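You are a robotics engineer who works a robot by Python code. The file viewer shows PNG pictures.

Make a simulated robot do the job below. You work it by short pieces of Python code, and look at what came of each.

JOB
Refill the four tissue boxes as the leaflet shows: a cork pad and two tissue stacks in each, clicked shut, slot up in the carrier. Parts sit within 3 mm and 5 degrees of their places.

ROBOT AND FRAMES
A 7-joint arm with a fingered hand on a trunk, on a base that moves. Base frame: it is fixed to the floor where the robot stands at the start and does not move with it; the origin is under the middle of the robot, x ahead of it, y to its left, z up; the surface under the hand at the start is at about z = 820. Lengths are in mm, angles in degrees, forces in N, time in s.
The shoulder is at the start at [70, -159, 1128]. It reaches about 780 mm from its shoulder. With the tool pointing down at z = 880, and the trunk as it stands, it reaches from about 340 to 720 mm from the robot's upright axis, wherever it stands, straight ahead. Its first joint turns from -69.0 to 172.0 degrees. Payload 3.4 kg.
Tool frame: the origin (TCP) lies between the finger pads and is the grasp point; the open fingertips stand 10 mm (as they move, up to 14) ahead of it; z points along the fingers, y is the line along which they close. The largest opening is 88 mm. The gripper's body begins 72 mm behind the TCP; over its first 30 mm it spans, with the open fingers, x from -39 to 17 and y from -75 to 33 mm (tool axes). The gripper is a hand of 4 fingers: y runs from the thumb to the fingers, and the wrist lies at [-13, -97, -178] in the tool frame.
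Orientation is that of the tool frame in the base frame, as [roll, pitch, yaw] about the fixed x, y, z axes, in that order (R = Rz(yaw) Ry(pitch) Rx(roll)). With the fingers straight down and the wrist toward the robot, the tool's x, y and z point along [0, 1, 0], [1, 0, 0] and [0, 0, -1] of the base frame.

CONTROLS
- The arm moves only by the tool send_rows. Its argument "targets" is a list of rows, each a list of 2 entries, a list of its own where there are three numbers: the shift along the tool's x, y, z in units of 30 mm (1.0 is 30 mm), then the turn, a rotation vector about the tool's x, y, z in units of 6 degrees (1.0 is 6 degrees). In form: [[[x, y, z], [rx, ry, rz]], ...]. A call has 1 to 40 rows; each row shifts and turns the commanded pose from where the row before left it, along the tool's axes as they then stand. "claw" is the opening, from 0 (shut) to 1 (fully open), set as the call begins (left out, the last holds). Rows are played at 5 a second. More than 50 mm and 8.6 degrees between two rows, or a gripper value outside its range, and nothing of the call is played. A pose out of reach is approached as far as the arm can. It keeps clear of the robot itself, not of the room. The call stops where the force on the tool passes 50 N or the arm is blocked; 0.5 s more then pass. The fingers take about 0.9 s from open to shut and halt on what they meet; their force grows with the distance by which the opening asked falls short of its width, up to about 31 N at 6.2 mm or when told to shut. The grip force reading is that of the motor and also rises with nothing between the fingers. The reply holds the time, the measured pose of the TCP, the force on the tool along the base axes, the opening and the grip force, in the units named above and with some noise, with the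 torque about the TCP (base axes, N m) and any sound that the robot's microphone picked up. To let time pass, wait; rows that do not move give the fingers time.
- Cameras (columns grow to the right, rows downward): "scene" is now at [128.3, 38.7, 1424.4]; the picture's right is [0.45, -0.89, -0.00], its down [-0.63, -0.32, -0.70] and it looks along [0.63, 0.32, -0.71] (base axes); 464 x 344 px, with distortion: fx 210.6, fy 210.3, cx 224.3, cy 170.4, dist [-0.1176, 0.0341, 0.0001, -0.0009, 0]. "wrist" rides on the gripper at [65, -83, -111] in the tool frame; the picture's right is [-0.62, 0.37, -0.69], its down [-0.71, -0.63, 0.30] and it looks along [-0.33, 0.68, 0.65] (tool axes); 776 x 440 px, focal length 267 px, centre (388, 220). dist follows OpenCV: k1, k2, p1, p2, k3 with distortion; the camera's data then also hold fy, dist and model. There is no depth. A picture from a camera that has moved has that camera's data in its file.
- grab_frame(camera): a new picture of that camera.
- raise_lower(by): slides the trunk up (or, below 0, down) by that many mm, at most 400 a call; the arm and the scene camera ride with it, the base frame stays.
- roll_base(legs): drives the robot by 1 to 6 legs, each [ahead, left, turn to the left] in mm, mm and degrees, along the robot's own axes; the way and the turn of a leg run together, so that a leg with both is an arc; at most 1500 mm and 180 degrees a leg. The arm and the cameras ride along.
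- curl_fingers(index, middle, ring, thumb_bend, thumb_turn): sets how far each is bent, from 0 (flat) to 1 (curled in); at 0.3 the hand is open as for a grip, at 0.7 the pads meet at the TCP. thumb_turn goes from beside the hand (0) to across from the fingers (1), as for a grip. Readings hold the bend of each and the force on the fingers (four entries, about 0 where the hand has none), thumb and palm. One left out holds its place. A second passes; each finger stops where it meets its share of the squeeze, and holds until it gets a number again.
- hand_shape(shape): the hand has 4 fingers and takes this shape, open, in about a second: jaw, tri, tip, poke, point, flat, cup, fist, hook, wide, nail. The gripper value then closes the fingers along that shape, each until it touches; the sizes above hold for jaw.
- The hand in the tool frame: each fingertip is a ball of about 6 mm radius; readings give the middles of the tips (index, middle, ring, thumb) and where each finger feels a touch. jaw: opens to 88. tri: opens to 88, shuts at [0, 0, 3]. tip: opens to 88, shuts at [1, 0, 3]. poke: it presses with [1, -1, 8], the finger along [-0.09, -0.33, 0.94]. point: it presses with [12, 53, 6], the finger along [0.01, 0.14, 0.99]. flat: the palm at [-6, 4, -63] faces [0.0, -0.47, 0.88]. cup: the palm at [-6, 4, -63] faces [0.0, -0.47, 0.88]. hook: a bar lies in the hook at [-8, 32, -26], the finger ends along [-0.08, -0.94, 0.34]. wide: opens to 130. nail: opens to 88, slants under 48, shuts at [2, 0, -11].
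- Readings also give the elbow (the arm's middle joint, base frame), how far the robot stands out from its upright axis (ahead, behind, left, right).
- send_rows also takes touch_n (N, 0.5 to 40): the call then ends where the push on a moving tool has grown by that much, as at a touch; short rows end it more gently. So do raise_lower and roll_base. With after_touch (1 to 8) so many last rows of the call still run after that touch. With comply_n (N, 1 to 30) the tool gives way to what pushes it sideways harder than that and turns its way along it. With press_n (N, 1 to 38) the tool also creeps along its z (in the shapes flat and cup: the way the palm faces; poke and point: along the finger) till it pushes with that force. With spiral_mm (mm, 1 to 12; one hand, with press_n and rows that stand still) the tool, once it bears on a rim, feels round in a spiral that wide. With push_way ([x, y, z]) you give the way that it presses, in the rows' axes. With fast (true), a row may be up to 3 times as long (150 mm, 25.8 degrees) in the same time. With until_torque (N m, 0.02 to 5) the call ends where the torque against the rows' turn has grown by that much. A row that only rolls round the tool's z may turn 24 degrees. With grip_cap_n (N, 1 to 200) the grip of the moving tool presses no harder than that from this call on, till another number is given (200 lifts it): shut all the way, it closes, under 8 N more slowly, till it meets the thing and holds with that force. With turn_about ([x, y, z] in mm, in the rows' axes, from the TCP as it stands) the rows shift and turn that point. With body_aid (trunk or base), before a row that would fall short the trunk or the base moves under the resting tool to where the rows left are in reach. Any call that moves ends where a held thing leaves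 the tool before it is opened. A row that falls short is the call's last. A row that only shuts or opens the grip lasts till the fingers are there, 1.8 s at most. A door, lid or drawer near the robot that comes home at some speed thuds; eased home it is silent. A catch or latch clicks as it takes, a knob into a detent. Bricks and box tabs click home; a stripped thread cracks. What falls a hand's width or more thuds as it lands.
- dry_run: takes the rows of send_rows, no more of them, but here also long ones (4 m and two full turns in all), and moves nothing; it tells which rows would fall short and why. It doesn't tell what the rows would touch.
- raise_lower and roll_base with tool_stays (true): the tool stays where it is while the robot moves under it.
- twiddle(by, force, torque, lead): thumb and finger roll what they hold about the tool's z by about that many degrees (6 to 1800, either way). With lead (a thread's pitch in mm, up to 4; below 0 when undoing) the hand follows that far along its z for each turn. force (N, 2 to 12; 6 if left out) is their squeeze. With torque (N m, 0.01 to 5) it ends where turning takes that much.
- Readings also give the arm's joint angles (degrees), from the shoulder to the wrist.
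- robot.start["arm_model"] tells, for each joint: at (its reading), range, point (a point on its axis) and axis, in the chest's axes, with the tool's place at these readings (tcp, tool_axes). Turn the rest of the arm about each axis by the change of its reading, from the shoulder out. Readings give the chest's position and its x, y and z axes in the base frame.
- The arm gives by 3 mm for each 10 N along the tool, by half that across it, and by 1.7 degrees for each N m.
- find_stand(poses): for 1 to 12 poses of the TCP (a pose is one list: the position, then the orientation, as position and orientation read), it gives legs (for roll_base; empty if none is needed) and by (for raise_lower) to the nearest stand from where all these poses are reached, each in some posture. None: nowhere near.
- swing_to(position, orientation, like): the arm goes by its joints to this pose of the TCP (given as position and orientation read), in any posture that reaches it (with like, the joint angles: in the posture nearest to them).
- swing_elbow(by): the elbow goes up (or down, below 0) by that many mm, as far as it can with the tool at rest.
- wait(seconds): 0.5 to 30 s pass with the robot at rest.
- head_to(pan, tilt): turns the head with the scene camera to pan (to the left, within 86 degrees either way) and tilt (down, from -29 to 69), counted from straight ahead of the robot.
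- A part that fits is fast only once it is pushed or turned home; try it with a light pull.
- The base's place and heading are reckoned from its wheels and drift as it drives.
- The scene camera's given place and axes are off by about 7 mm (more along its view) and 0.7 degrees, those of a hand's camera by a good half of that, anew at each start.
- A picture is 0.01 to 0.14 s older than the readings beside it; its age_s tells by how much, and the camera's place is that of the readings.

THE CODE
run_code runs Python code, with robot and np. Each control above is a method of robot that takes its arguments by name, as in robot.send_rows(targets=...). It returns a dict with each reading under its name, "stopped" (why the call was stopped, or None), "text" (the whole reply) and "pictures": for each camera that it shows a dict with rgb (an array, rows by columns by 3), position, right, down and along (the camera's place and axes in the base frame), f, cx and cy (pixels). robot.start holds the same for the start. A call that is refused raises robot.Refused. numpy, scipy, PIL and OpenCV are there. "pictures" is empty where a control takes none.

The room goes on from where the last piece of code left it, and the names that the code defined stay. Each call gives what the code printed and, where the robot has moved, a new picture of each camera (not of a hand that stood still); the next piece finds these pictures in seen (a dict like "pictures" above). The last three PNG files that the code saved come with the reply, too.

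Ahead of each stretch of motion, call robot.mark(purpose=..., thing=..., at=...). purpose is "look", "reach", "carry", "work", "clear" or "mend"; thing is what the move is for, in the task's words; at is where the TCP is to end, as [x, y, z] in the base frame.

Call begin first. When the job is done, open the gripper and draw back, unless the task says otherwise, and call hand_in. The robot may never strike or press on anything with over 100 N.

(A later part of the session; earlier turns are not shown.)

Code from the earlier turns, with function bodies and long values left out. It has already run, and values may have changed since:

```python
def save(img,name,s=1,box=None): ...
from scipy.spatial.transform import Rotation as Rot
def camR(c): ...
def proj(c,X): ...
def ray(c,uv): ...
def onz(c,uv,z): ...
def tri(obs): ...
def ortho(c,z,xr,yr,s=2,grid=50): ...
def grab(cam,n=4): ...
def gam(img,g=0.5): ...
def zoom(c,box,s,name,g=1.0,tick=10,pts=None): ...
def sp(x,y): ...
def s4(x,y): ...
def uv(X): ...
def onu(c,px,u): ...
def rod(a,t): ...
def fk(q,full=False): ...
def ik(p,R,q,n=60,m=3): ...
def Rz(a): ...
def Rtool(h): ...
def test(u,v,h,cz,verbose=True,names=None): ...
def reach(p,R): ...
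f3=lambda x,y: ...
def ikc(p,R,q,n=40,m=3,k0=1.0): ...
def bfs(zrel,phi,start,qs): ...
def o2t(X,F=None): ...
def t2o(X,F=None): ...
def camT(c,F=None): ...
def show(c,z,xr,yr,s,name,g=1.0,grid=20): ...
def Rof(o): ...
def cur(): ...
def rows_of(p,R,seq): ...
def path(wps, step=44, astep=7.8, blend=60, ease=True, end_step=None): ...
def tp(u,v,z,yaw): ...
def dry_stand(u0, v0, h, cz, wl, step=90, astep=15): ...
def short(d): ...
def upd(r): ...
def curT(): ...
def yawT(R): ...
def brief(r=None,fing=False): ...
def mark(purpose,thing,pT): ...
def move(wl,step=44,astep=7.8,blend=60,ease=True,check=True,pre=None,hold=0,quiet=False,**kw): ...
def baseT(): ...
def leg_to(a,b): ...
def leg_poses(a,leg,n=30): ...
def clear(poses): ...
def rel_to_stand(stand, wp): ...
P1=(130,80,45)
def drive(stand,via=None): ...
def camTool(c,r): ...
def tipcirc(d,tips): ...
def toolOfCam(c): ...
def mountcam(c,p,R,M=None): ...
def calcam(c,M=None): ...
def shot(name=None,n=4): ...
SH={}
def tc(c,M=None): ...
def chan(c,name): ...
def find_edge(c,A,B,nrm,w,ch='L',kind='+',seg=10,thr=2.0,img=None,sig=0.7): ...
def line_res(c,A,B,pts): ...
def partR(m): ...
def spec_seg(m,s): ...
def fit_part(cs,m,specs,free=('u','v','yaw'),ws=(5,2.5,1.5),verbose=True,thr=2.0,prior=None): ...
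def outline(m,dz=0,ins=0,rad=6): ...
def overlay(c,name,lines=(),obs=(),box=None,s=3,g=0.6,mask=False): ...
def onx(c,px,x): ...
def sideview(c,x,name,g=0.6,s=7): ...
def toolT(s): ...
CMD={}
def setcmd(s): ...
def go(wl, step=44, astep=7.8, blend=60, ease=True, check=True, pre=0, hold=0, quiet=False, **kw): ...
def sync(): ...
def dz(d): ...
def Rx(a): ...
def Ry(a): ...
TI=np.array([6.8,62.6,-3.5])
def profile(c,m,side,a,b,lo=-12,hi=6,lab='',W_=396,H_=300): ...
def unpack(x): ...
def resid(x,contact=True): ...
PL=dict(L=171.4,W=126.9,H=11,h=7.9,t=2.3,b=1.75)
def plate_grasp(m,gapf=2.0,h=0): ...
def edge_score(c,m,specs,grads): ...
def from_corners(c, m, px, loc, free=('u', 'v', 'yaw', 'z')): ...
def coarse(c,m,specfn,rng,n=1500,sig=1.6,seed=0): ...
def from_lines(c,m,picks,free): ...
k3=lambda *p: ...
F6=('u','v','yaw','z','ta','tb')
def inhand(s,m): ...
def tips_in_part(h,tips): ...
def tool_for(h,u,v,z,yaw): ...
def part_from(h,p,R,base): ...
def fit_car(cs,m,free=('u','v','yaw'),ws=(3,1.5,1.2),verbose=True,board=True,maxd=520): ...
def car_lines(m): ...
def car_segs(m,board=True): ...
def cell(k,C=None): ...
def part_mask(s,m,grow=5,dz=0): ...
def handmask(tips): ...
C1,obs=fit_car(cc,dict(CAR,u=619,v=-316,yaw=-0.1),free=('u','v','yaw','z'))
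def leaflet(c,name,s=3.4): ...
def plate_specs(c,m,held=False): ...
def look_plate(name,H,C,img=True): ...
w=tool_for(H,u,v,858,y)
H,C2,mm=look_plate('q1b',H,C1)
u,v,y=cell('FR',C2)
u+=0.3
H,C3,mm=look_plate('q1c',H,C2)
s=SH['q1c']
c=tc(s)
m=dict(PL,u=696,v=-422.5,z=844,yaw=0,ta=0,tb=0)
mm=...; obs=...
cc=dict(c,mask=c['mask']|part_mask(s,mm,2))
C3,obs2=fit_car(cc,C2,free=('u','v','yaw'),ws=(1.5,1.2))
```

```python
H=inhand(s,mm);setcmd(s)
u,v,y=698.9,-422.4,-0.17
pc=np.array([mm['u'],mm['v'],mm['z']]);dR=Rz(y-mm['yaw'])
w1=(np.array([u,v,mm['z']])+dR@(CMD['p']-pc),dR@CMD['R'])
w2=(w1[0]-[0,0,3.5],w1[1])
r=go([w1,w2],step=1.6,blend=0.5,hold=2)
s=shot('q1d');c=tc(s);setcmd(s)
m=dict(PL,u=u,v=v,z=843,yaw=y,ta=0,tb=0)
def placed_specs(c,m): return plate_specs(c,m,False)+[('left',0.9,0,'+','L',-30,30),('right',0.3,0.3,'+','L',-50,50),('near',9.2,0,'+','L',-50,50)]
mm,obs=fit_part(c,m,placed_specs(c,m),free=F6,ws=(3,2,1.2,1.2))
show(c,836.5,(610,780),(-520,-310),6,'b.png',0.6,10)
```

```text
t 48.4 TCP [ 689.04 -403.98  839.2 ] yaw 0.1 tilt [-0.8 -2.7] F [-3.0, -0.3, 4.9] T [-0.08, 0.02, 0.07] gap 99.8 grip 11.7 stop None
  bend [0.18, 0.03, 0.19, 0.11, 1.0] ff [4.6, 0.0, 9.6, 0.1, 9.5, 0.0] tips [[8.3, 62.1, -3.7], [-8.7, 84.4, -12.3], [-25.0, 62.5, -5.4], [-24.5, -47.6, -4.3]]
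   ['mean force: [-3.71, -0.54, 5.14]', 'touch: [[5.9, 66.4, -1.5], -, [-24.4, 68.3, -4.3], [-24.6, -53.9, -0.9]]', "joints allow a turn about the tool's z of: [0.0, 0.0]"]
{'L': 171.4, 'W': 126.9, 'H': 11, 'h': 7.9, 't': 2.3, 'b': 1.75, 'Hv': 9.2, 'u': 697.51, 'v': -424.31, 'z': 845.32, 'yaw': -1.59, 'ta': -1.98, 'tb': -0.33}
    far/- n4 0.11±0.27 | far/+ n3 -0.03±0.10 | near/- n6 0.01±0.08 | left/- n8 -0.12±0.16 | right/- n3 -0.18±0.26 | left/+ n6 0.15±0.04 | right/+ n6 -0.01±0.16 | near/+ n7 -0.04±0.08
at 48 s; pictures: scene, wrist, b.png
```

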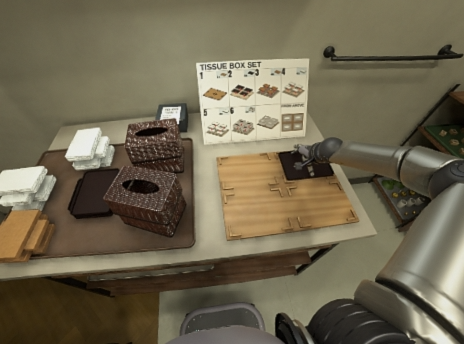

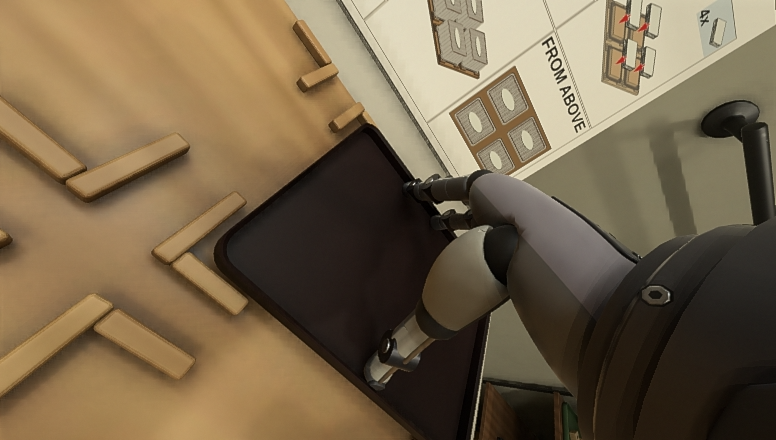

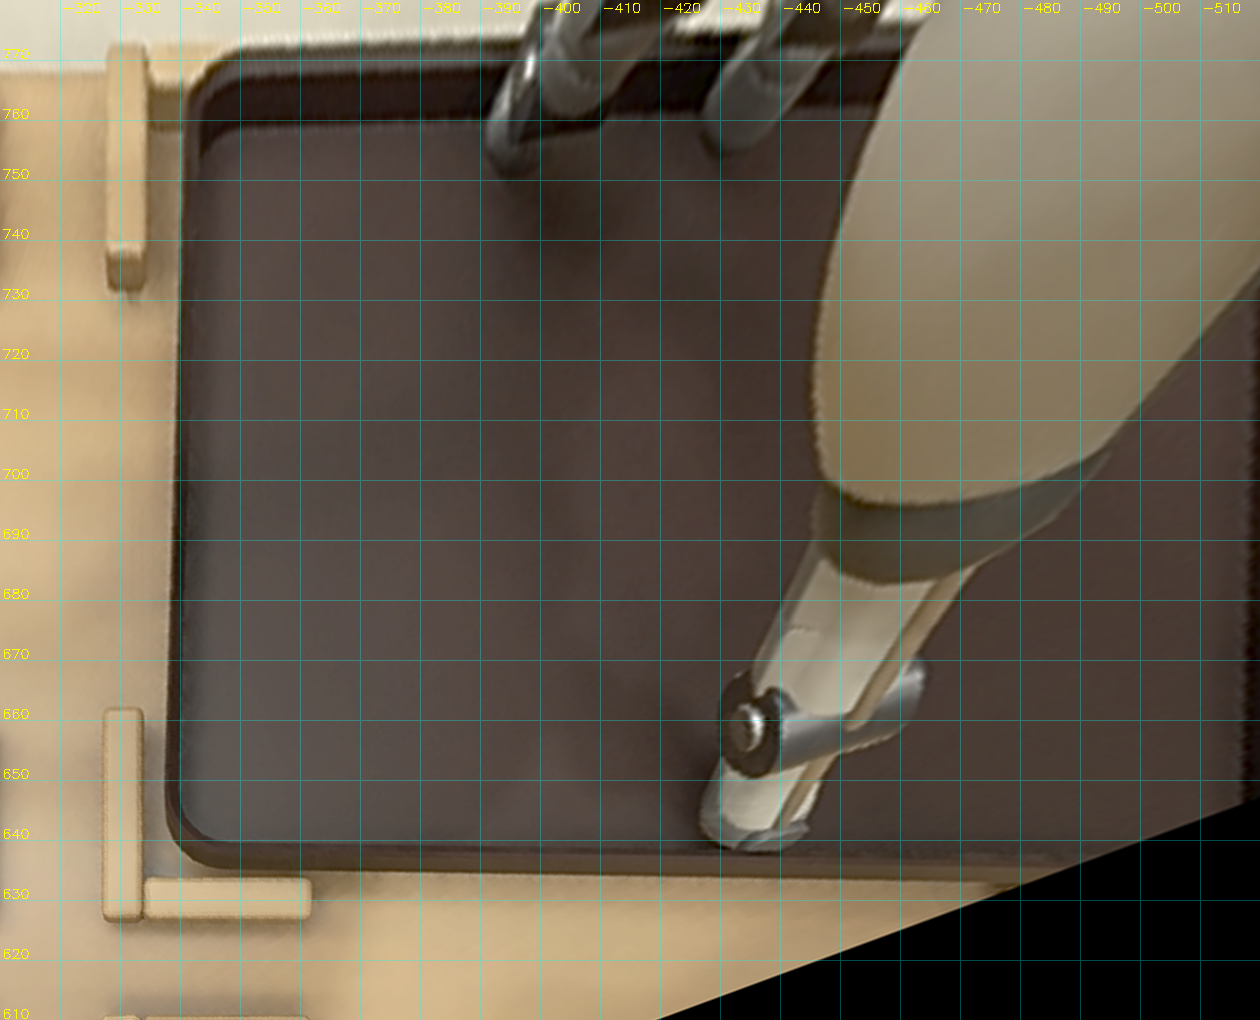

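```python
print(r['joint angles'],r['elbow'])
mark('mend','box base plate',CMD['p']+[0,3,0])
pc=np.array([mm['u'],mm['v'],mm['z']]);dR=Rz(0.7)
w0=dz(2.5)
w1=(pc+[0,3.0,2.5]+dR@(CMD['p']-pc),dR@CMD['R'])
r=go([w0,w1],step=1.6,blend=0.5,hold=2)
s=shot('q1e');c=tc(s);setcmd(s)
m=dict(PL,u=698,v=-422,z=845,yaw=-0.7,ta=-1,tb=0)
mm,obs=fit_part(c,m,placed_specs(c,m),free=F6,ws=(3,2,1.2,1.2))
show(c,836.5,(610,780),(-520,-310),6,'b.png',0.6,10)
```

```text
[118.8, 58.0, 27.1, 88.0, 78.7, 22.5, -139.5] [464.5, -334.3, 1182.5]
t 49.8 TCP [ 690.33 -400.5   838.6 ] yaw 0.8 tilt [-1.06 -2.72] F [-2.5, -1.6, 0.4] T [0.03, 0.0, 0.12] gap 99.8 grip 10.4 stop None
  bend [0.17, 0.03, 0.19, 0.13, 1.0] ff [4.0, 0.1, 7.7, 0.0, 8.3, 0.0] tips [[8.4, 62.7, -4.1], [-8.7, 84.4, -12.3], [-25.0, 62.5, -5.4], [-25.0, -47.3, -3.9]]
   ['mean force: [-2.33, -1.3, 0.26]', 'touch: [[6.4, 66.7, -2.6], -, [-23.9, 68.3, -5.0], [-24.3, -54.2, 0.2]]', "joints allow a turn about the tool's z of: [0.0, 0.0]"]
{'L': 171.4, 'W': 126.9, 'H': 11, 'h': 7.9, 't': 2.3, 'b': 1.75, 'Hv': 9.2, 'u': 699.06, 'v': -421.66, 'z': 843.63, 'yaw': -0.68, 'ta': -1.58, 'tb': -0.35}
    far/- n4 0.12±0.27 | far/+ n3 -0.04±0.11 | near/- n6 0.06±0.11 | left/- n8 -0.12±0.14 | right/- n2 -0.16±0.33 | left/+ n6 0.13±0.06 | right/+ n6 -0.04±0.16 | near/+ n8 -0.02±0.07
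at 50 s; pictures: scene, wrist, b.png
```

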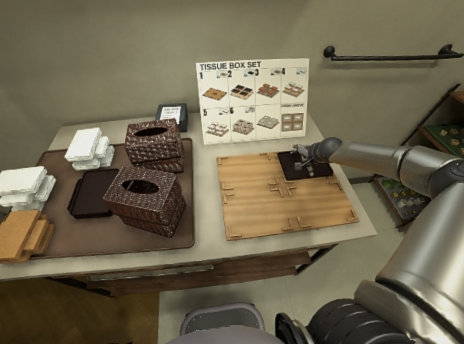

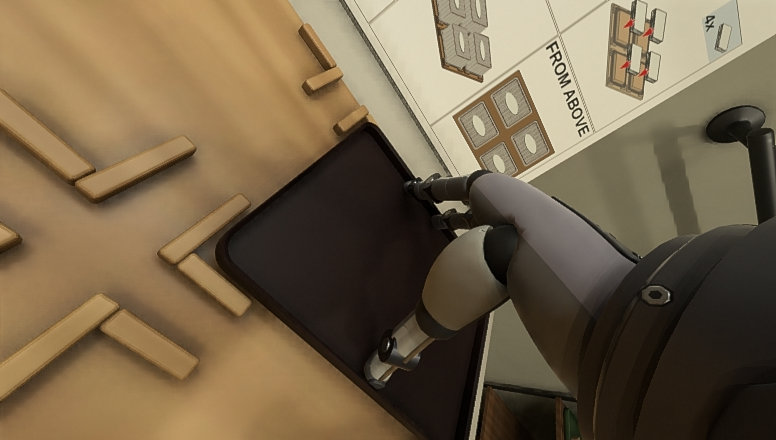

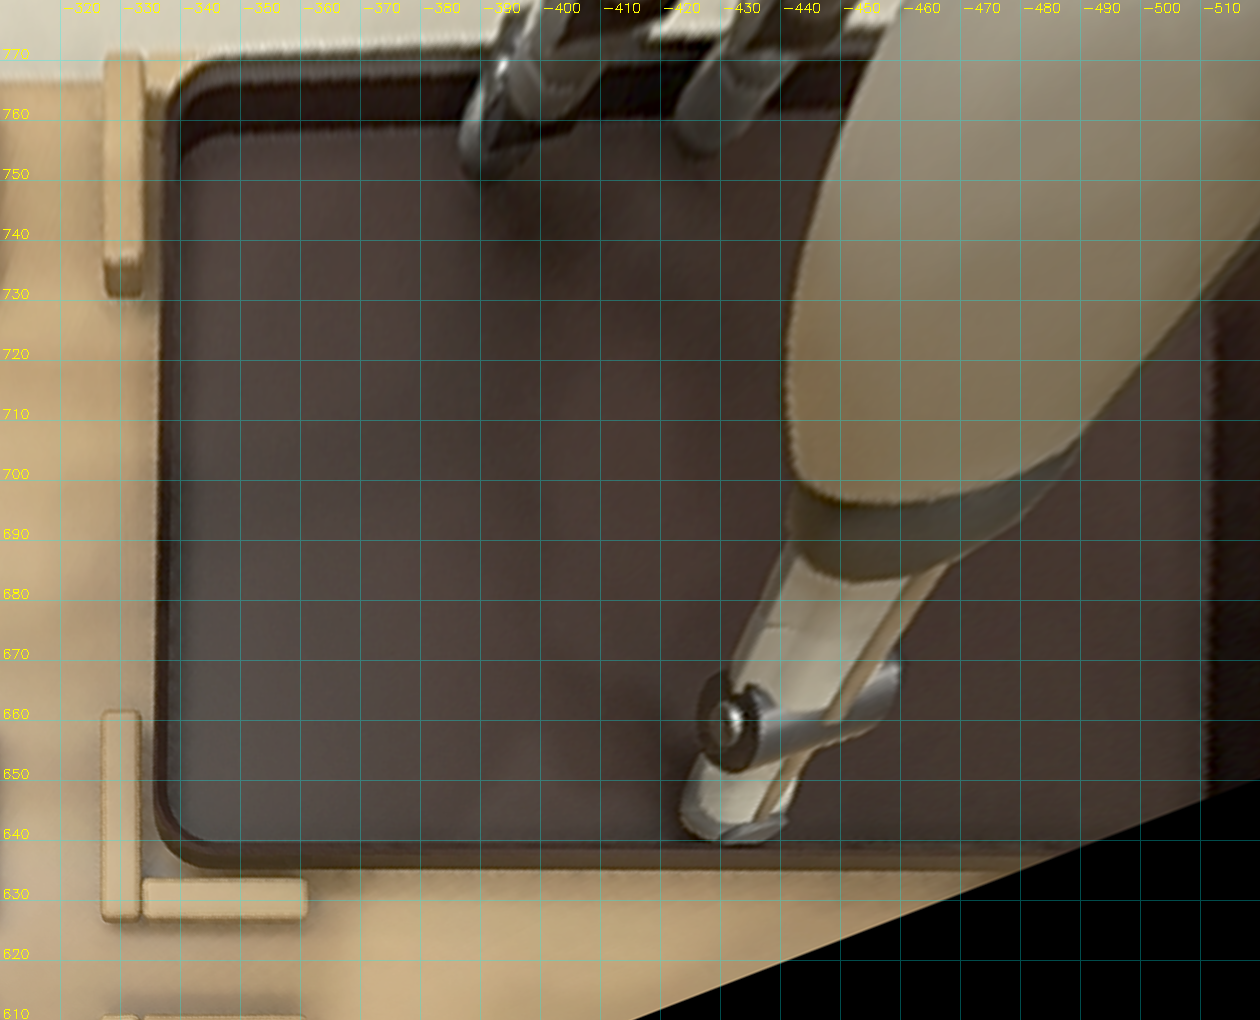

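```python
mark('carry','box base plate',CMD['p']+[-1.5,0,-3])
r=go([(CMD['p']+[-1.5,-0.3,-2.8],CMD['R'])],step=1.6,hold=1)
mark('clear','box base plate',CMD['p']+[0,0,60])
r=upd(robot.curl_fingers(thumb_bend=0.45,index=0.21,ring=0.21));brief(r,True)
s=shot('q1f');c=tc(s);setcmd(s)
m=dict(PL,u=698,v=-422,z=842,yaw=-0.5,ta=0,tb=0)
mm,obs=fit_part(c,m,placed_specs(c,m),free=F6,ws=(3,2,1.2,1.2))
show(c,836.5,(610,780),(-520,-310),6,'b.png',0.6,10)
```

```text
t 50.9 TCP [ 689.95 -399.98  838.3 ] yaw 0.9 tilt [-0.96 -2.81] F [-2.2, -1.1, 5.4] T [-0.01, 0.05, 0.11] gap 99.9 grip 11.6 stop None
  bend [0.17, 0.03, 0.18, 0.13, 1.0] ff [5.1, 0.0, 7.9, 0.0, 10.1, 0.0] tips [[8.0, 62.5, -4.1], [-8.7, 84.4, -12.3], [-25.9, 63.9, -4.6], [-25.0, -47.3, -3.9]]
   ['touch: [[5.9, 67.9, -2.2], -, [-24.5, 69.2, -4.5], [-23.9, -53.4, 1.2]]', "joints allow a turn about the tool's z of: [0.0, 0.0]"]
t 52.5 TCP [ 689.85 -399.22  835.7 ] yaw 0.9 tilt [-0.76 -2.71] F [-2.8, 0.2, 0.5] T [0.03, -0.05, 0.18] gap 101.1 grip 2.6 stop None
  bend [0.17, 0.03, 0.21, 0.16, 1.0] ff [3.5, 0.0, 0.5, 0.1, 1.2, 0.1] tips [[7.9, 64.4, -5.1], [-8.7, 84.4, -12.3], [-23.0, 61.4, -3.7], [-29.7, -46.3, -5.2]]
   ['mean force: [0.26, -0.24, 3.95]', 'touch: [[4.8, 69.2, -3.1], -, [-23.5, 60.9, 2.2], [-28.8, -53.0, -1.1]]']
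{'L': 171.4, 'W': 126.9, 'H': 11, 'h': 7.9, 't': 2.3, 'b': 1.75, 'Hv': 9.2, 'u': 699.06, 'v': -420.29, 'z': 841.78, 'yaw': -0.36, 'ta': 0.01, 'tb': -0.04}
    far/- n3 0.04±0.01 | far/+ n3 -0.05±0.01 | near/- n8 -0.04±0.78 | left/- n9 0.07±0.12 | right/- n6 -0.13±0.02 | right/+ n5 -0.05±0.05 | left/+ n6 -0.15±0.07 | right/+ n5 0.28±0.04 | near/+ n9 0.02±0.03
at 53 s; pictures: scene, wrist, b.png
```

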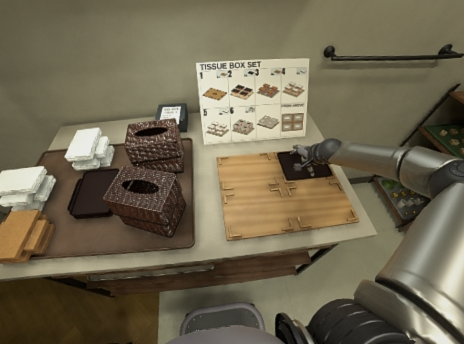

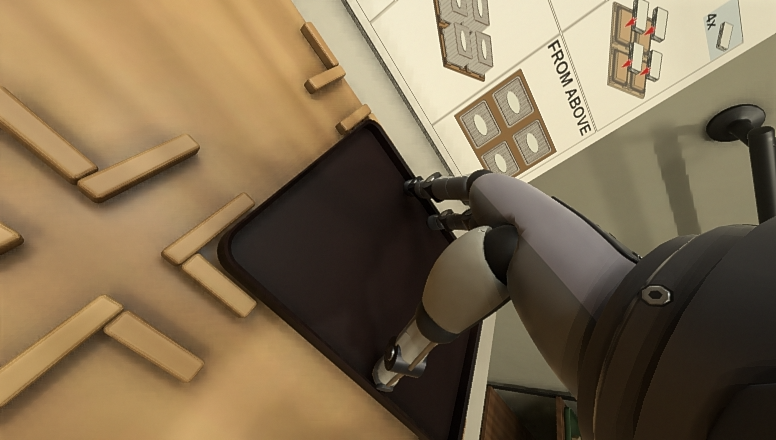

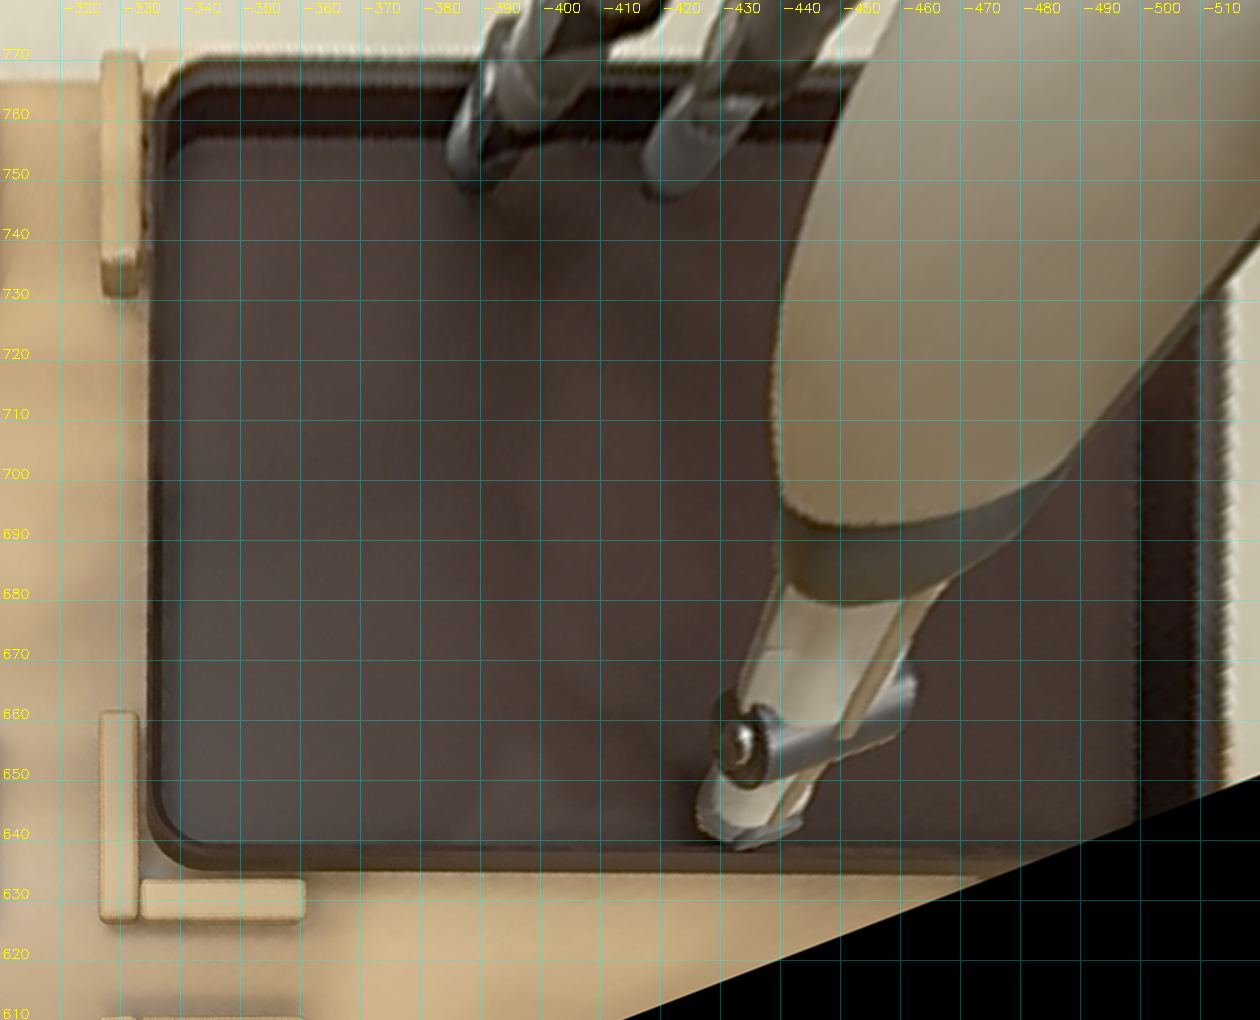

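```python
r=upd(robot.curl_fingers(thumb_bend=0.5));brief(r,True)
s=shot('q1g');c=tc(s);setcmd(s)
mm,obs=fit_part(c,mm,placed_specs(c,mm),free=F6,ws=(3,2,1.2,1.2))
```

```text
t 53.7 TCP [ 689.1  -401.19  836.7 ] yaw 0.7 tilt [-0.97 -2.81] F [-0.6, -0.7, 3.3] T [-0.13, 0.11, 0.0] gap 83.5 grip 1.1 stop None
  bend [0.18, 0.03, 0.21, 0.33, 1.0] ff [0.0, 0.1, 0.0, 0.1, 3.3, 0.0] tips [[-5.3, 64.0, -6.5], [-8.7, 84.4, -12.3], [-24.1, 60.7, -3.7], [-25.5, -31.8, -0.9]]
   ['mean force: [-0.93, -0.24, 1.39]', 'touch: [-, -, -, [-24.3, -35.2, 4.6]]']
{'L': 171.4, 'W': 126.9, 'H': 11, 'h': 7.9, 't': 2.3, 'b': 1.75, 'Hv': 9.2, 'u': 699.64, 'v': -421.79, 'z': 842.22, 'yaw': -0.26, 'ta': 0.07, 'tb': 0.06}
    far/- n5 0.04±0.02 | far/+ n4 -0.05±0.02 | near/- n7 -0.04±0.08 | left/- n9 0.18±0.09 | right/- n5 -0.17±0.02 | right/+ n6 -0.07±0.03 | left/+ n6 -0.34±0.11 | right/+ n6 0.24±0.04 | near/+ n10 0.02±0.04
at 54 s; pictures: scene, wrist
```

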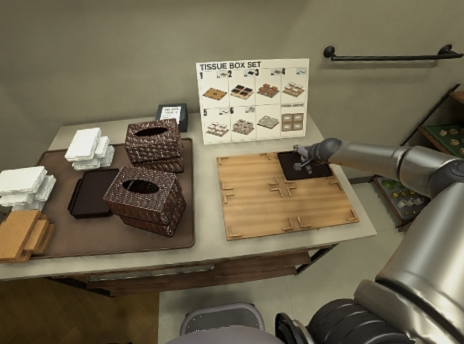

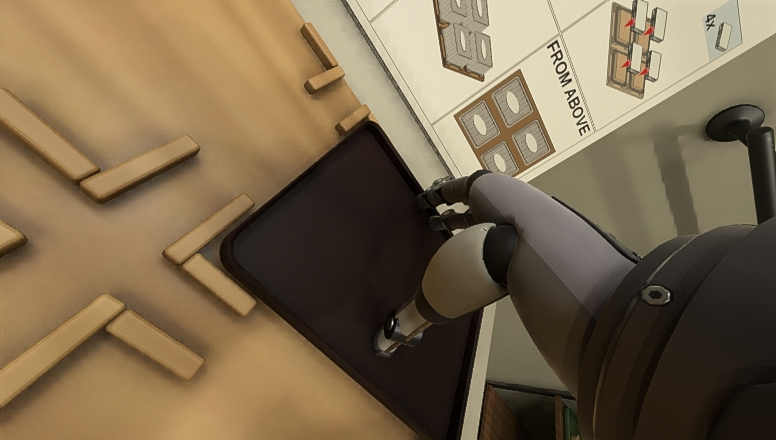

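```python
PLACED={'FR':dict(mm)}
m2=dict(PL,u=667.5,v=299.5,z=856.5,yaw=-91.5)
wh=plate_grasp(m2,h=175);w=rel_to_stand(P1,wh);print(wh[0],w[0],yawT(w[1]))
mark('clear','box base plate',CMD['p']+[0,0,30])
r=go([dz(30)],step=15)
mark('reach','box base plate',wh[0])
seq=path([(CMD['p'],CMD['R']),(CMD['p']+[-10,20,90],Rz(-20)@CMD['R']),w]);print(len(seq),robot.dry_run(targets=rows_of(CMD['p'],CMD['R'],seq))['text'])
s=shot('q1h');c=tc(s)
mm,obs=fit_part(c,mm,placed_specs(c,mm),free=('u','v','yaw','z'),ws=(3,2,1.2,1.2))
cc=dict(c,mask=c['mask']|part_mask(s,mm,2))
C3,obs2=fit_car(cc,C2,free=('u','v','yaw'),ws=(2,1.2));print(cell('FR',C3))
```

```text
[ 672.25  309.02 1029.24] [ 676.84 -275.95 1029.24] -136.33828386363723
t 54.9 TCP [ 689.24 -400.3   866.  ] yaw 0.7 tilt [-0.87 -2.71] F [-0.2, -0.3, 0.4] T [0.03, -0.04, 0.02] gap 76.6 grip 0.1 stop None
  bend [0.18, 0.03, 0.21, 0.33, 1.0] ff [0.0, 0.0, 0.1, 0.0, 0.0, 0.0] tips [[-5.3, 64.0, -6.5], [-8.7, 84.4, -12.3], [-24.1, 60.7, -3.7], [-23.0, -25.5, 0.2]]
   ["joints allow a turn about the tool's z of: [140.0, 0.0]"]
20 every row is in reach
fingertips at the last pose, as now bent (base frame): [[690.0, -137.0, 1031.0], [675.0, -153.0, 1034.0], [675.0, -124.0, 1027.0], [721.0, -50.0, 1028.0]]
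{'L': 171.4, 'W': 126.9, 'H': 11, 'h': 7.9, 't': 2.3, 'b': 1.75, 'Hv': 9.2, 'u': 699.0, 'v': -421.05, 'z': 841.89, 'yaw': -0.24, 'ta': 0.07, 'tb': 0.06}
    far/- n10 0.01±0.02 | far/+ n10 -0.15±0.03 | near/- n10 -0.04±0.03 | left/- n9 -0.04±0.09 | right/- n4 -0.00±0.01 | right/+ n4 0.03±0.01 | left/+ n6 -0.04±0.09 | right/+ n4 0.32±0.05 | near/+ n10 0.11±0.05
{'u': 618.5, 'v': -315.74, 'yaw': -0.18} n 30 mad 0.34
    {'ui': (6, 0.16), 'uo': (5, 0.29), 'vi': (5, -0.08), 'vo': (14, 0.38)}
(np.float64(698.4806770407774), np.float64(-421.26415055426844), -0.1841484529135561)
at 55 s; pictures: scene, wrist
```

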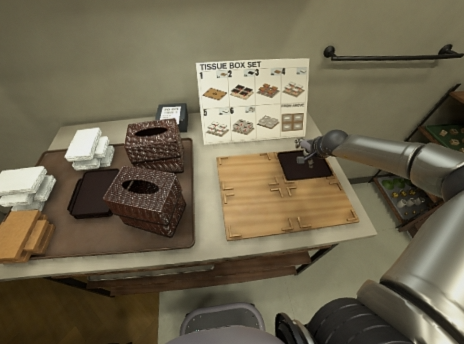

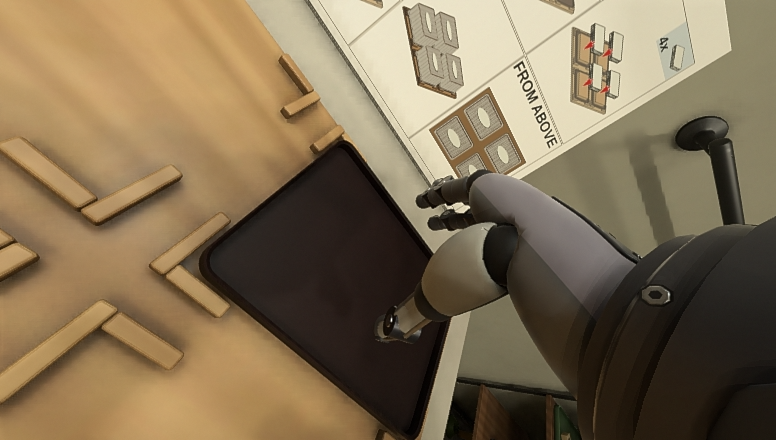

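```python
PLACED['FR']=dict(mm)
r=go([(CMD['p']+[-10,20,90],Rz(-20)@CMD['R']),w],claw=0.66)
r=drive(P1)
s=shot('p2a');setcmd(s);c=tc(s)
def pile_specs(c,m): return plate_specs(c,m,False)
m=dict(PL,u=667.5,v=299.5,z=856.5,yaw=-91.5)
show(c,856.5,(560,780),(190,410),5,'a.png',0.5,10)
```

```text
t 59.4 TCP [ 677.21 -276.81 1027.3 ] yaw -136.1 tilt [3.76 0.56] F [-0.8, -0.7, 0.3] T [-0.01, 0.01, -0.01] gap 86.8 grip 0.0 stop None
  bend [0.3, 0.31, 0.31, 0.31, 0.97] ff [0.1, 0.0, 0.1, 0.0, 0.1, 0.1] tips [[5.4, 49.5, 2.6], [-8.9, 49.7, 3.6], [-22.9, 49.6, 1.1], [-0.1, -49.7, 1.2]]
   ["joints allow a turn about the tool's z of: [30.0, -160.0]"]
base [129.82  80.45  45.  ] stop None
t 62.0 TCP [ 674.14  309.41 1027.6 ] yaw -91.9 tilt [2.3  2.82] F [-0.1, -0.4, 0.7] T [-0.04, 0.01, 0.04] gap 86.8 grip 0.1 stop None
at 62 s; pictures: scene, wrist, a.png
```

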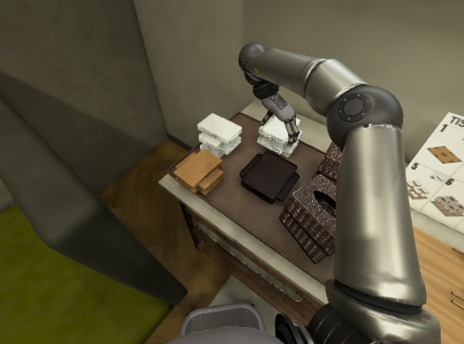

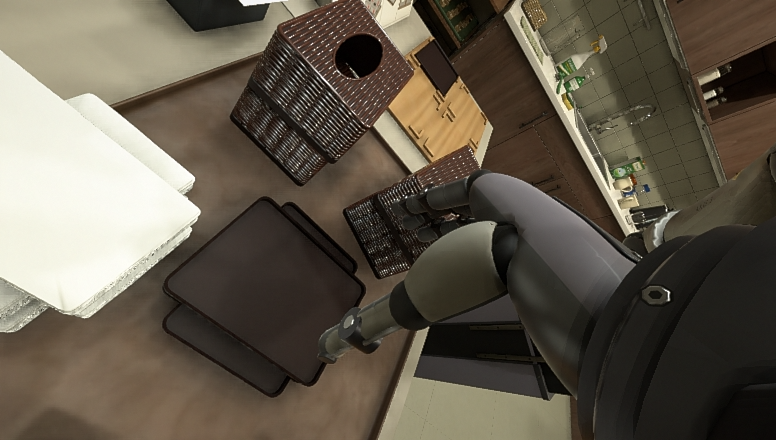

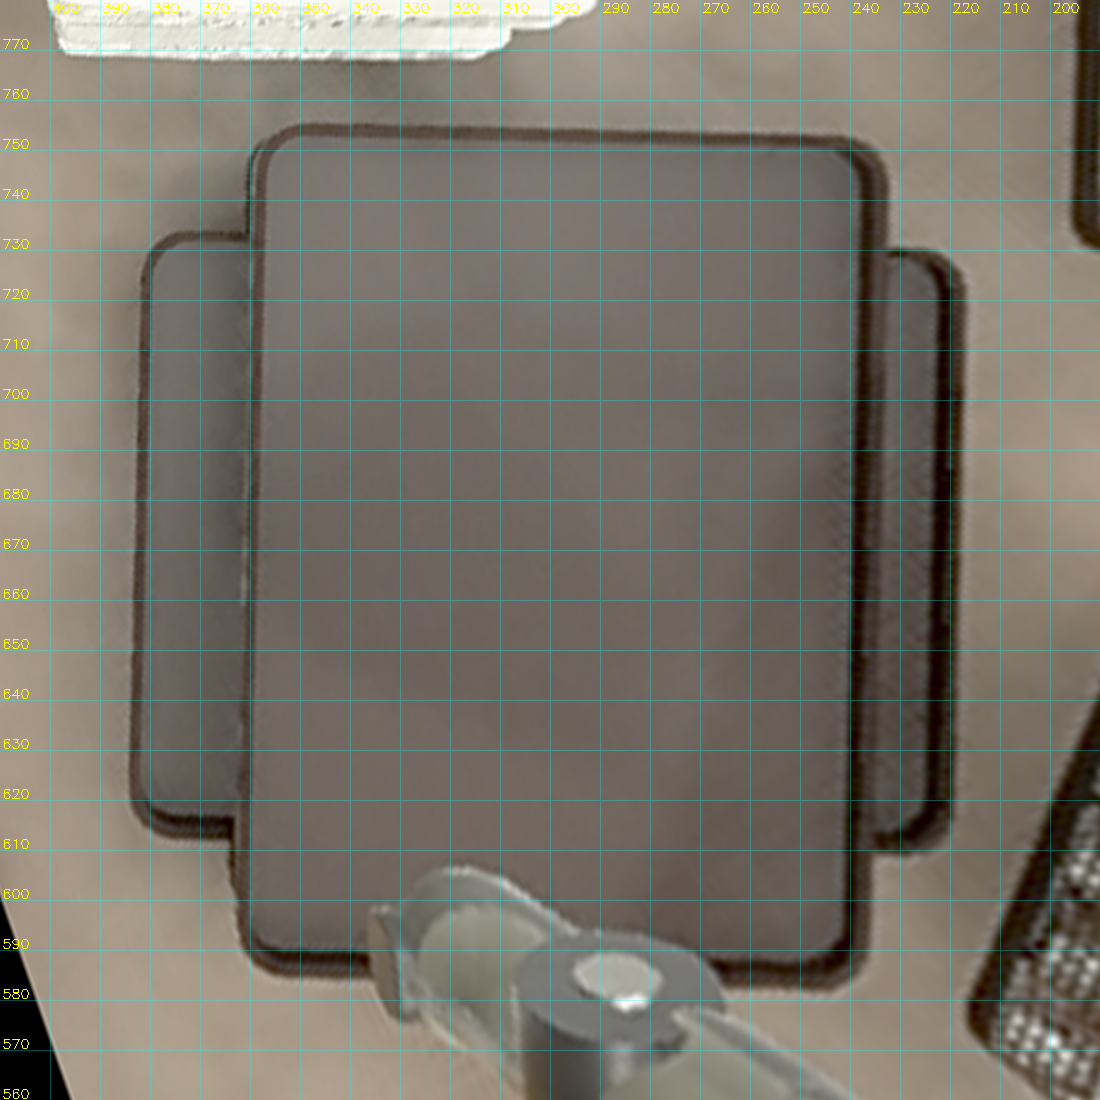

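```python
m,obs=fit_part(c,dict(PL,u=668.7,v=298,z=856.5,yaw=-91.5),pile_specs(c,m),free=('u','v','yaw','z'),ws=(2.5,1.5,1.2))
# tissue pile 2: top corners in three views
def tis_specs(c,m,sides=('far','near','left','right'),e=8):
    R=partR(m);l=R.T@(c['position']-[m['u'],m['v'],m['z']]);sp_=[]
    for side,d,hw,ext in(('far',l[0],m['W']/2,m['L']/2),('near',-l[0],m['W']/2,m['L']/2),('left',l[1],m['L']/2,m['W']/2),('right',-l[1],m['L']/2,m['W']/2)):
        if side in sides: sp_.append((side,0,0,'-','B',-ext+e,ext-e))
    return sp_
for k in ('W2','p1a','p1k','p2a'): print(k,tc(SH[k])['position'])
show(tc(SH['W2']),912,(740,950),(270,440),5,'a.png',2,10);show(tc(SH['p1k']),912,(740,950),(270,440),5,'b.png',2,10);show(c,912,(740,950),(270,440),5,'c.png',2,10)
```

```text
{'L': 171.4, 'W': 126.9, 'H': 11, 'h': 7.9, 't': 2.3, 'b': 1.75, 'Hv': 9.2, 'u': 668.69, 'v': 297.39, 'z': 857.53, 'yaw': -91.36}
    far/- n15 0.03±0.03 | far/+ n11 -0.07±0.13 | near/- n15 -0.01±0.04 | left/- n10 0.04±0.07 | right/- n1 -0.06±0.00 | right/+ n1 -0.20±0.00
W2 [ 575.05  343.16 1153.26]
p1a [ 587.53  365.55 1015.96]
p1k [ 567.14  380.64 1035.14]
p2a [ 738.06  389.24 1145.62]
at 62 s; pictures: a.png, b.png, c.png
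```

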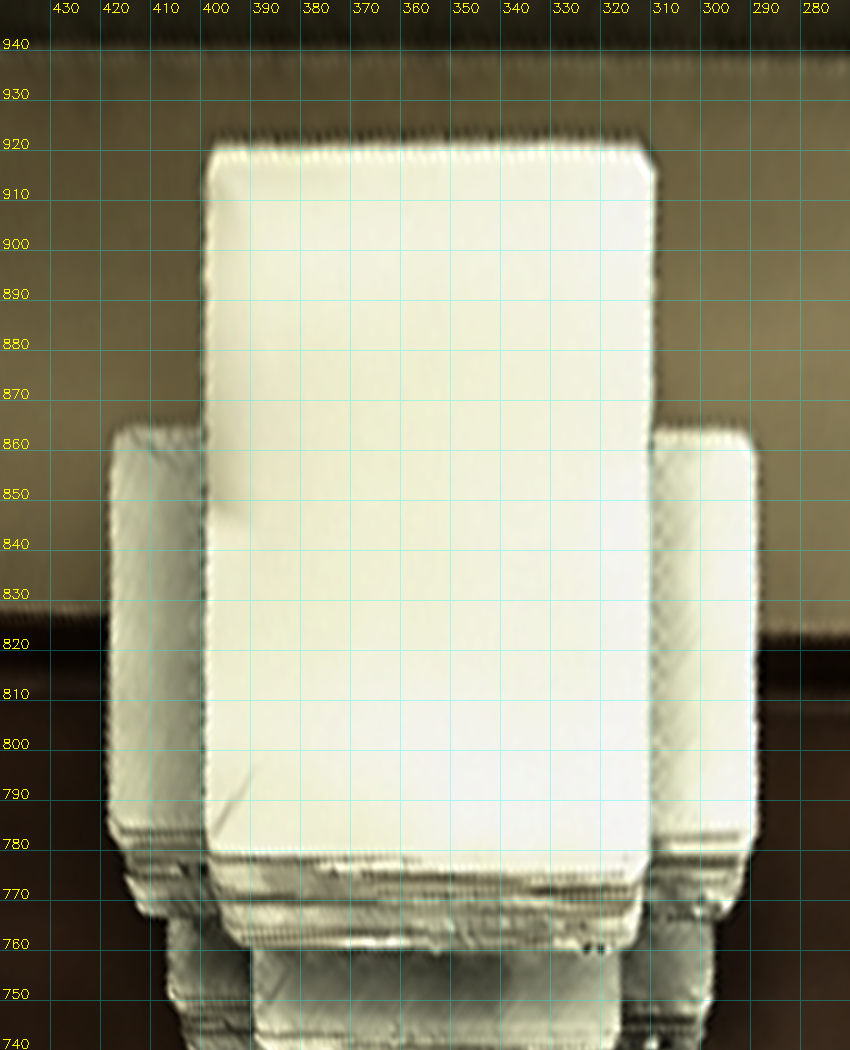

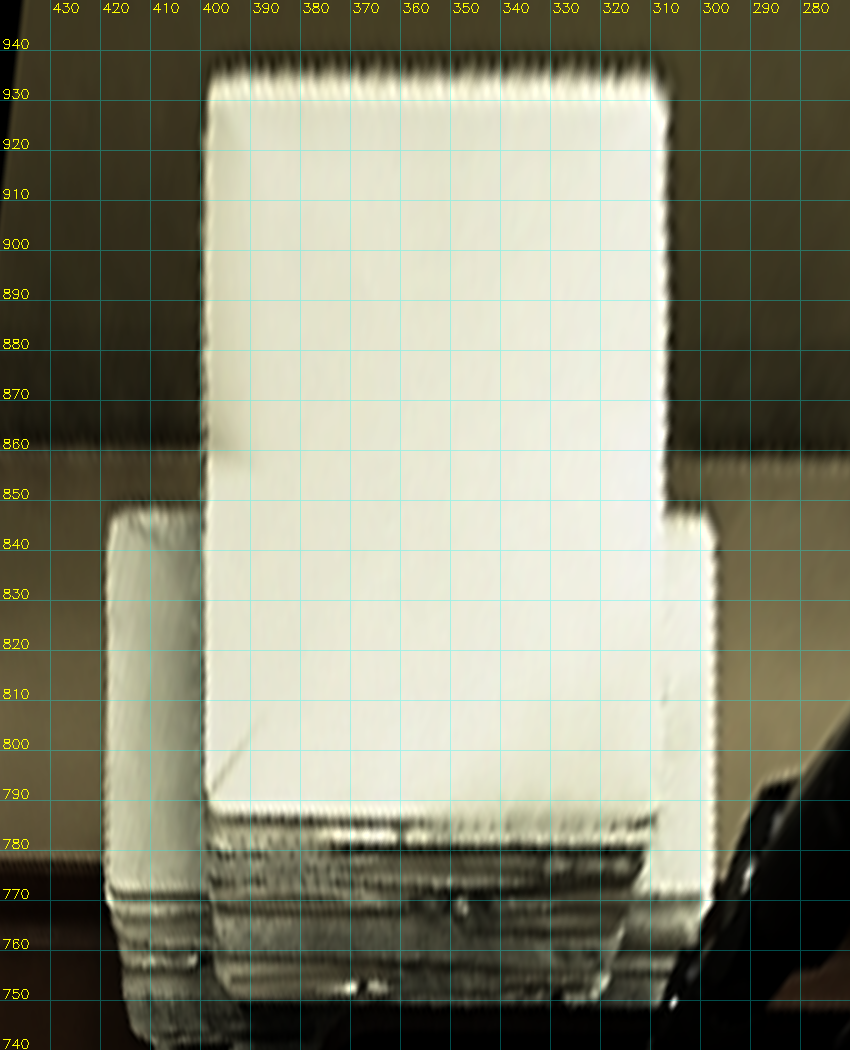

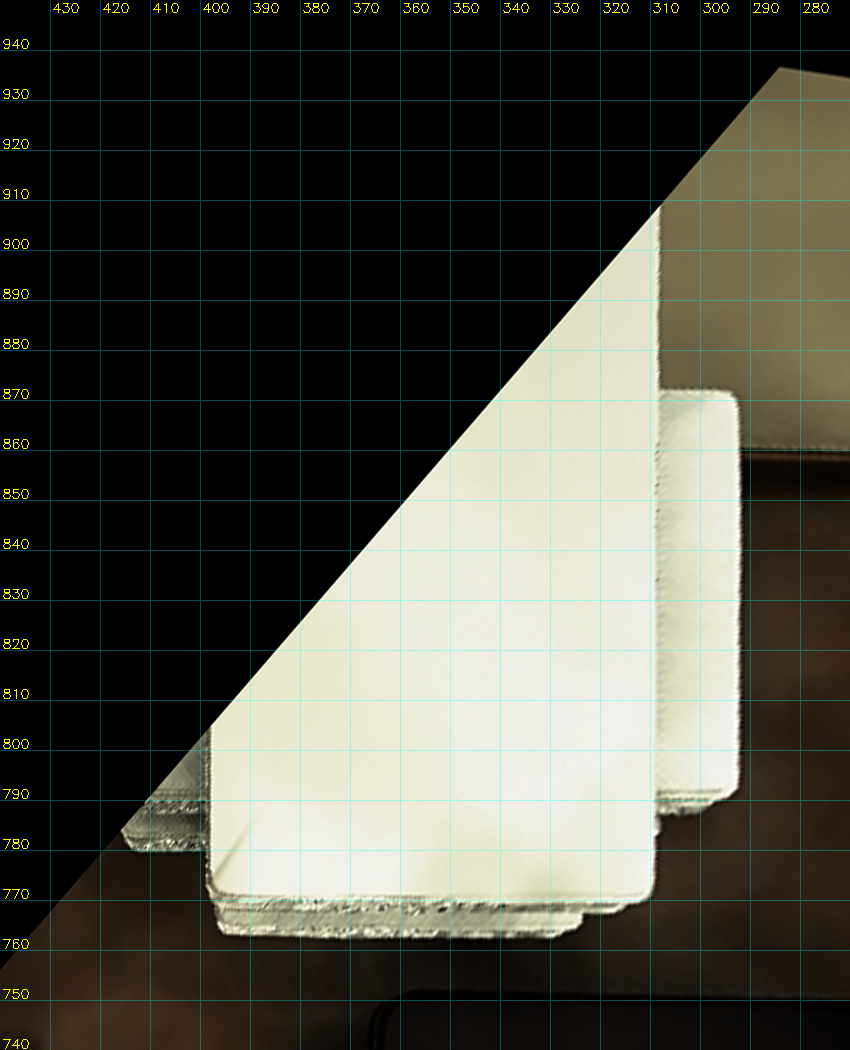

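```python
G=Rot.from_rotvec([-3.2,-2.0,-0.5],degrees=True).as_matrix()
def plate_grasp(m,gapf=2.0,h=0,cx=-5):
    R=Rtool(m['yaw'])@G.T
    ti=TI@G
    cg=np.array([cx,ti[1]+6+gapf-(m['W']/2-m['t']),ti[2]+6-m['h']])
    return (np.array([m['u'],m['v'],m['z']+h])-Rtool(m['yaw'])@cg,R)
def preshape():
    r=upd(robot.curl_fingers(index=0.19,middle=0.04,ring=0.19,thumb_bend=0.38,thumb_turn=1.0));print('tips',r['fingertips']);return r
mark('reach','box base plate',plate_grasp(m)[0])
preshape()
r=go([plate_grasp(m,h=16)],step=36,hold=1)
s=shot('p2b');setcmd(s);c=tc(s)
m,obs=fit_part(c,m,pile_specs(c,m),free=('u','v','yaw','z'),ws=(2.5,1.5,1.2))
print(tips_in_part(inhand(s,m),r['fingertips']))
overlay(c,'a.png',[outline(m,rad=10)],obs,s=2.5,g=0.45)
```

```text
tips [[6.6, 62.2, -4.0], [-8.4, 82.7, -10.4], [-23.5, 63.1, -5.7], [0.5, -41.7, 2.9]]
t 65.0 TCP [671.28 305.12 872.4 ] yaw -92.0 tilt [1.91 3.03] F [0.5, -0.8, 0.2] T [0.02, 0.04, -0.02] gap 89.4 grip 0.1 stop None
  bend [0.19, 0.04, 0.19, 0.33, 1.0] ff [0.1, 0.0, 0.0, 0.0, 0.1, 0.1] tips [[6.6, 62.2, -4.0], [-10.1, 84.5, -12.3], [-23.5, 63.1, -5.7], [0.5, -41.7, 2.9]]
   ["joints allow a turn about the tool's z of: [210.0, -310.0]"]
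{'L': 171.4, 'W': 126.9, 'H': 11, 'h': 7.9, 't': 2.3, 'b': 1.75, 'Hv': 9.2, 'u': 667.22, 'v': 297.49, 'z': 855.96, 'yaw': -91.27}
    far/- n11 0.01±0.03 | far/+ n7 -0.01±0.09 | near/- n15 -0.01±0.04 | left/- n10 -0.02±0.05 | right/- n3 0.01±0.04 | right/+ n3 -0.01±0.03
[[ 53.34  10.51  15.16]
 [ 75.86  -6.71  21.61]
 [ 53.94 -19.64  15.8 ]
 [-50.86   5.78  14.01]]
at 65 s; pictures: scene, wrist, a.png
```

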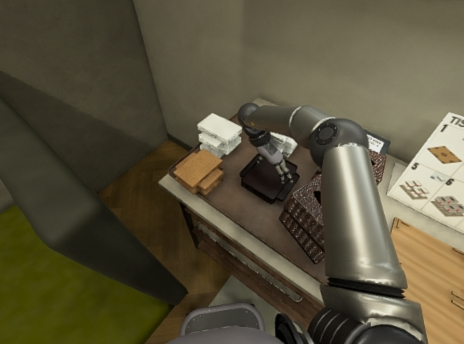

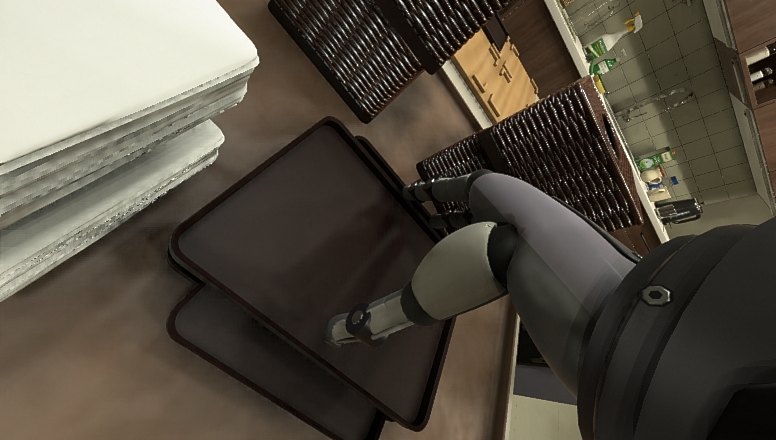

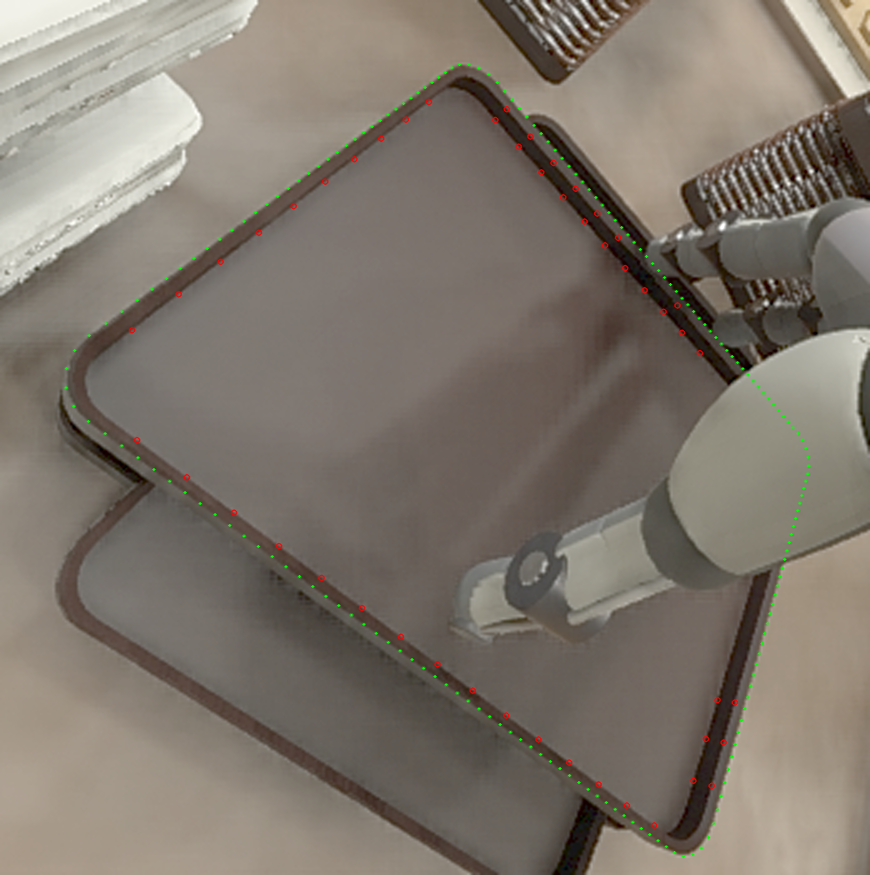

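```python
G=Rot.from_rotvec([-3.4,-2.6,-0.8],degrees=True).as_matrix()
TI=np.array([6.6,62.3,-3.9])
w=plate_grasp(m,gapf=2.2,h=-0.6,cx=-3)
print('planned',tips_in_part((w[1].T@(np.array([m['u'],m['v'],m['z']])-w[0]),w[1].T@partR(m)),r['fingertips']))
r=go([plate_grasp(m,gapf=2.2,h=8,cx=-3),w],step=5,blend=3,hold=1)
r=upd(robot.curl_fingers(thumb_bend=0.25));brief(r,True)
s=shot('p2c');c=tc(s)
m1_,obs=fit_part(c,m,pile_specs(c,m),free=('u','v','yaw','z'),ws=(3,1.5,1.2))
print(tips_in_part(inhand(s,m1_),r['fingertips']))
overlay(c,'a.png',[outline(m1_,rad=10)],obs,s=2.5,g=0.45)
```

```text
planned [[ 52.86   8.63  -2.39]
 [ 75.35  -8.72   3.8 ]
 [ 53.39 -21.53  -2.1 ]
 [-51.35   4.16  -3.36]]
t 66.9 TCP [670.34 306.94 854.9 ] yaw -91.8 tilt [2.5  3.12] F [-0.1, -0.8, 0.5] T [-0.02, 0.0, 0.01] gap 91.0 grip 0.0 stop None
  bend [0.19, 0.04, 0.19, 0.33, 1.0] ff [0.0, 0.0, 0.0, 0.0, 0.2, 0.0] tips [[6.6, 62.2, -4.0], [-10.1, 84.5, -12.3], [-23.5, 63.1, -5.7], [3.5, -44.0, 1.7]]
   ["joints allow a turn about the tool's z of: [210.0, -310.0]"]
t 68.4 TCP [670.35 306.62 855.3 ] yaw -92.0 tilt [2.61 3.1 ] F [0.6, -0.5, 0.7] T [-0.11, -0.01, 0.01] gap 95.2 grip 4.7 stop None
  bend [0.21, 0.04, 0.21, 0.34, 1.0] ff [3.1, 0.0, 1.8, 0.1, 4.9, 0.1] tips [[7.5, 60.5, -2.6], [-10.1, 84.5, -12.3], [-24.9, 61.0, -4.2], [0.8, -50.4, 0.7]]
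   ['mean force: [0.01, 0.01, 0.47]', 'touch: [[4.0, 66.3, -0.3], -, [-22.5, 65.9, -3.7], [4.8, -55.8, 4.9]]']
{'L': 171.4, 'W': 126.9, 'H': 11, 'h': 7.9, 't': 2.3, 'b': 1.75, 'Hv': 9.2, 'u': 670.27, 'v': 301.48, 'z': 856.59, 'yaw': -90.35}
    far/- n2 -1.04±0.05 | far/+ n1 -1.02±0.00 | near/- n12 0.01±0.03 | left/- n10 -0.02±0.04 | right/- n4 0.01±0.14 | right/+ n4 0.08±0.21
[[ 54.89   7.98  -3.06]
 [ 78.87 -10.7    4.42]
 [ 54.51 -24.46  -2.97]
 [-56.17   4.47  -0.25]]
at 68 s; pictures: scene, wrist, a.png
```

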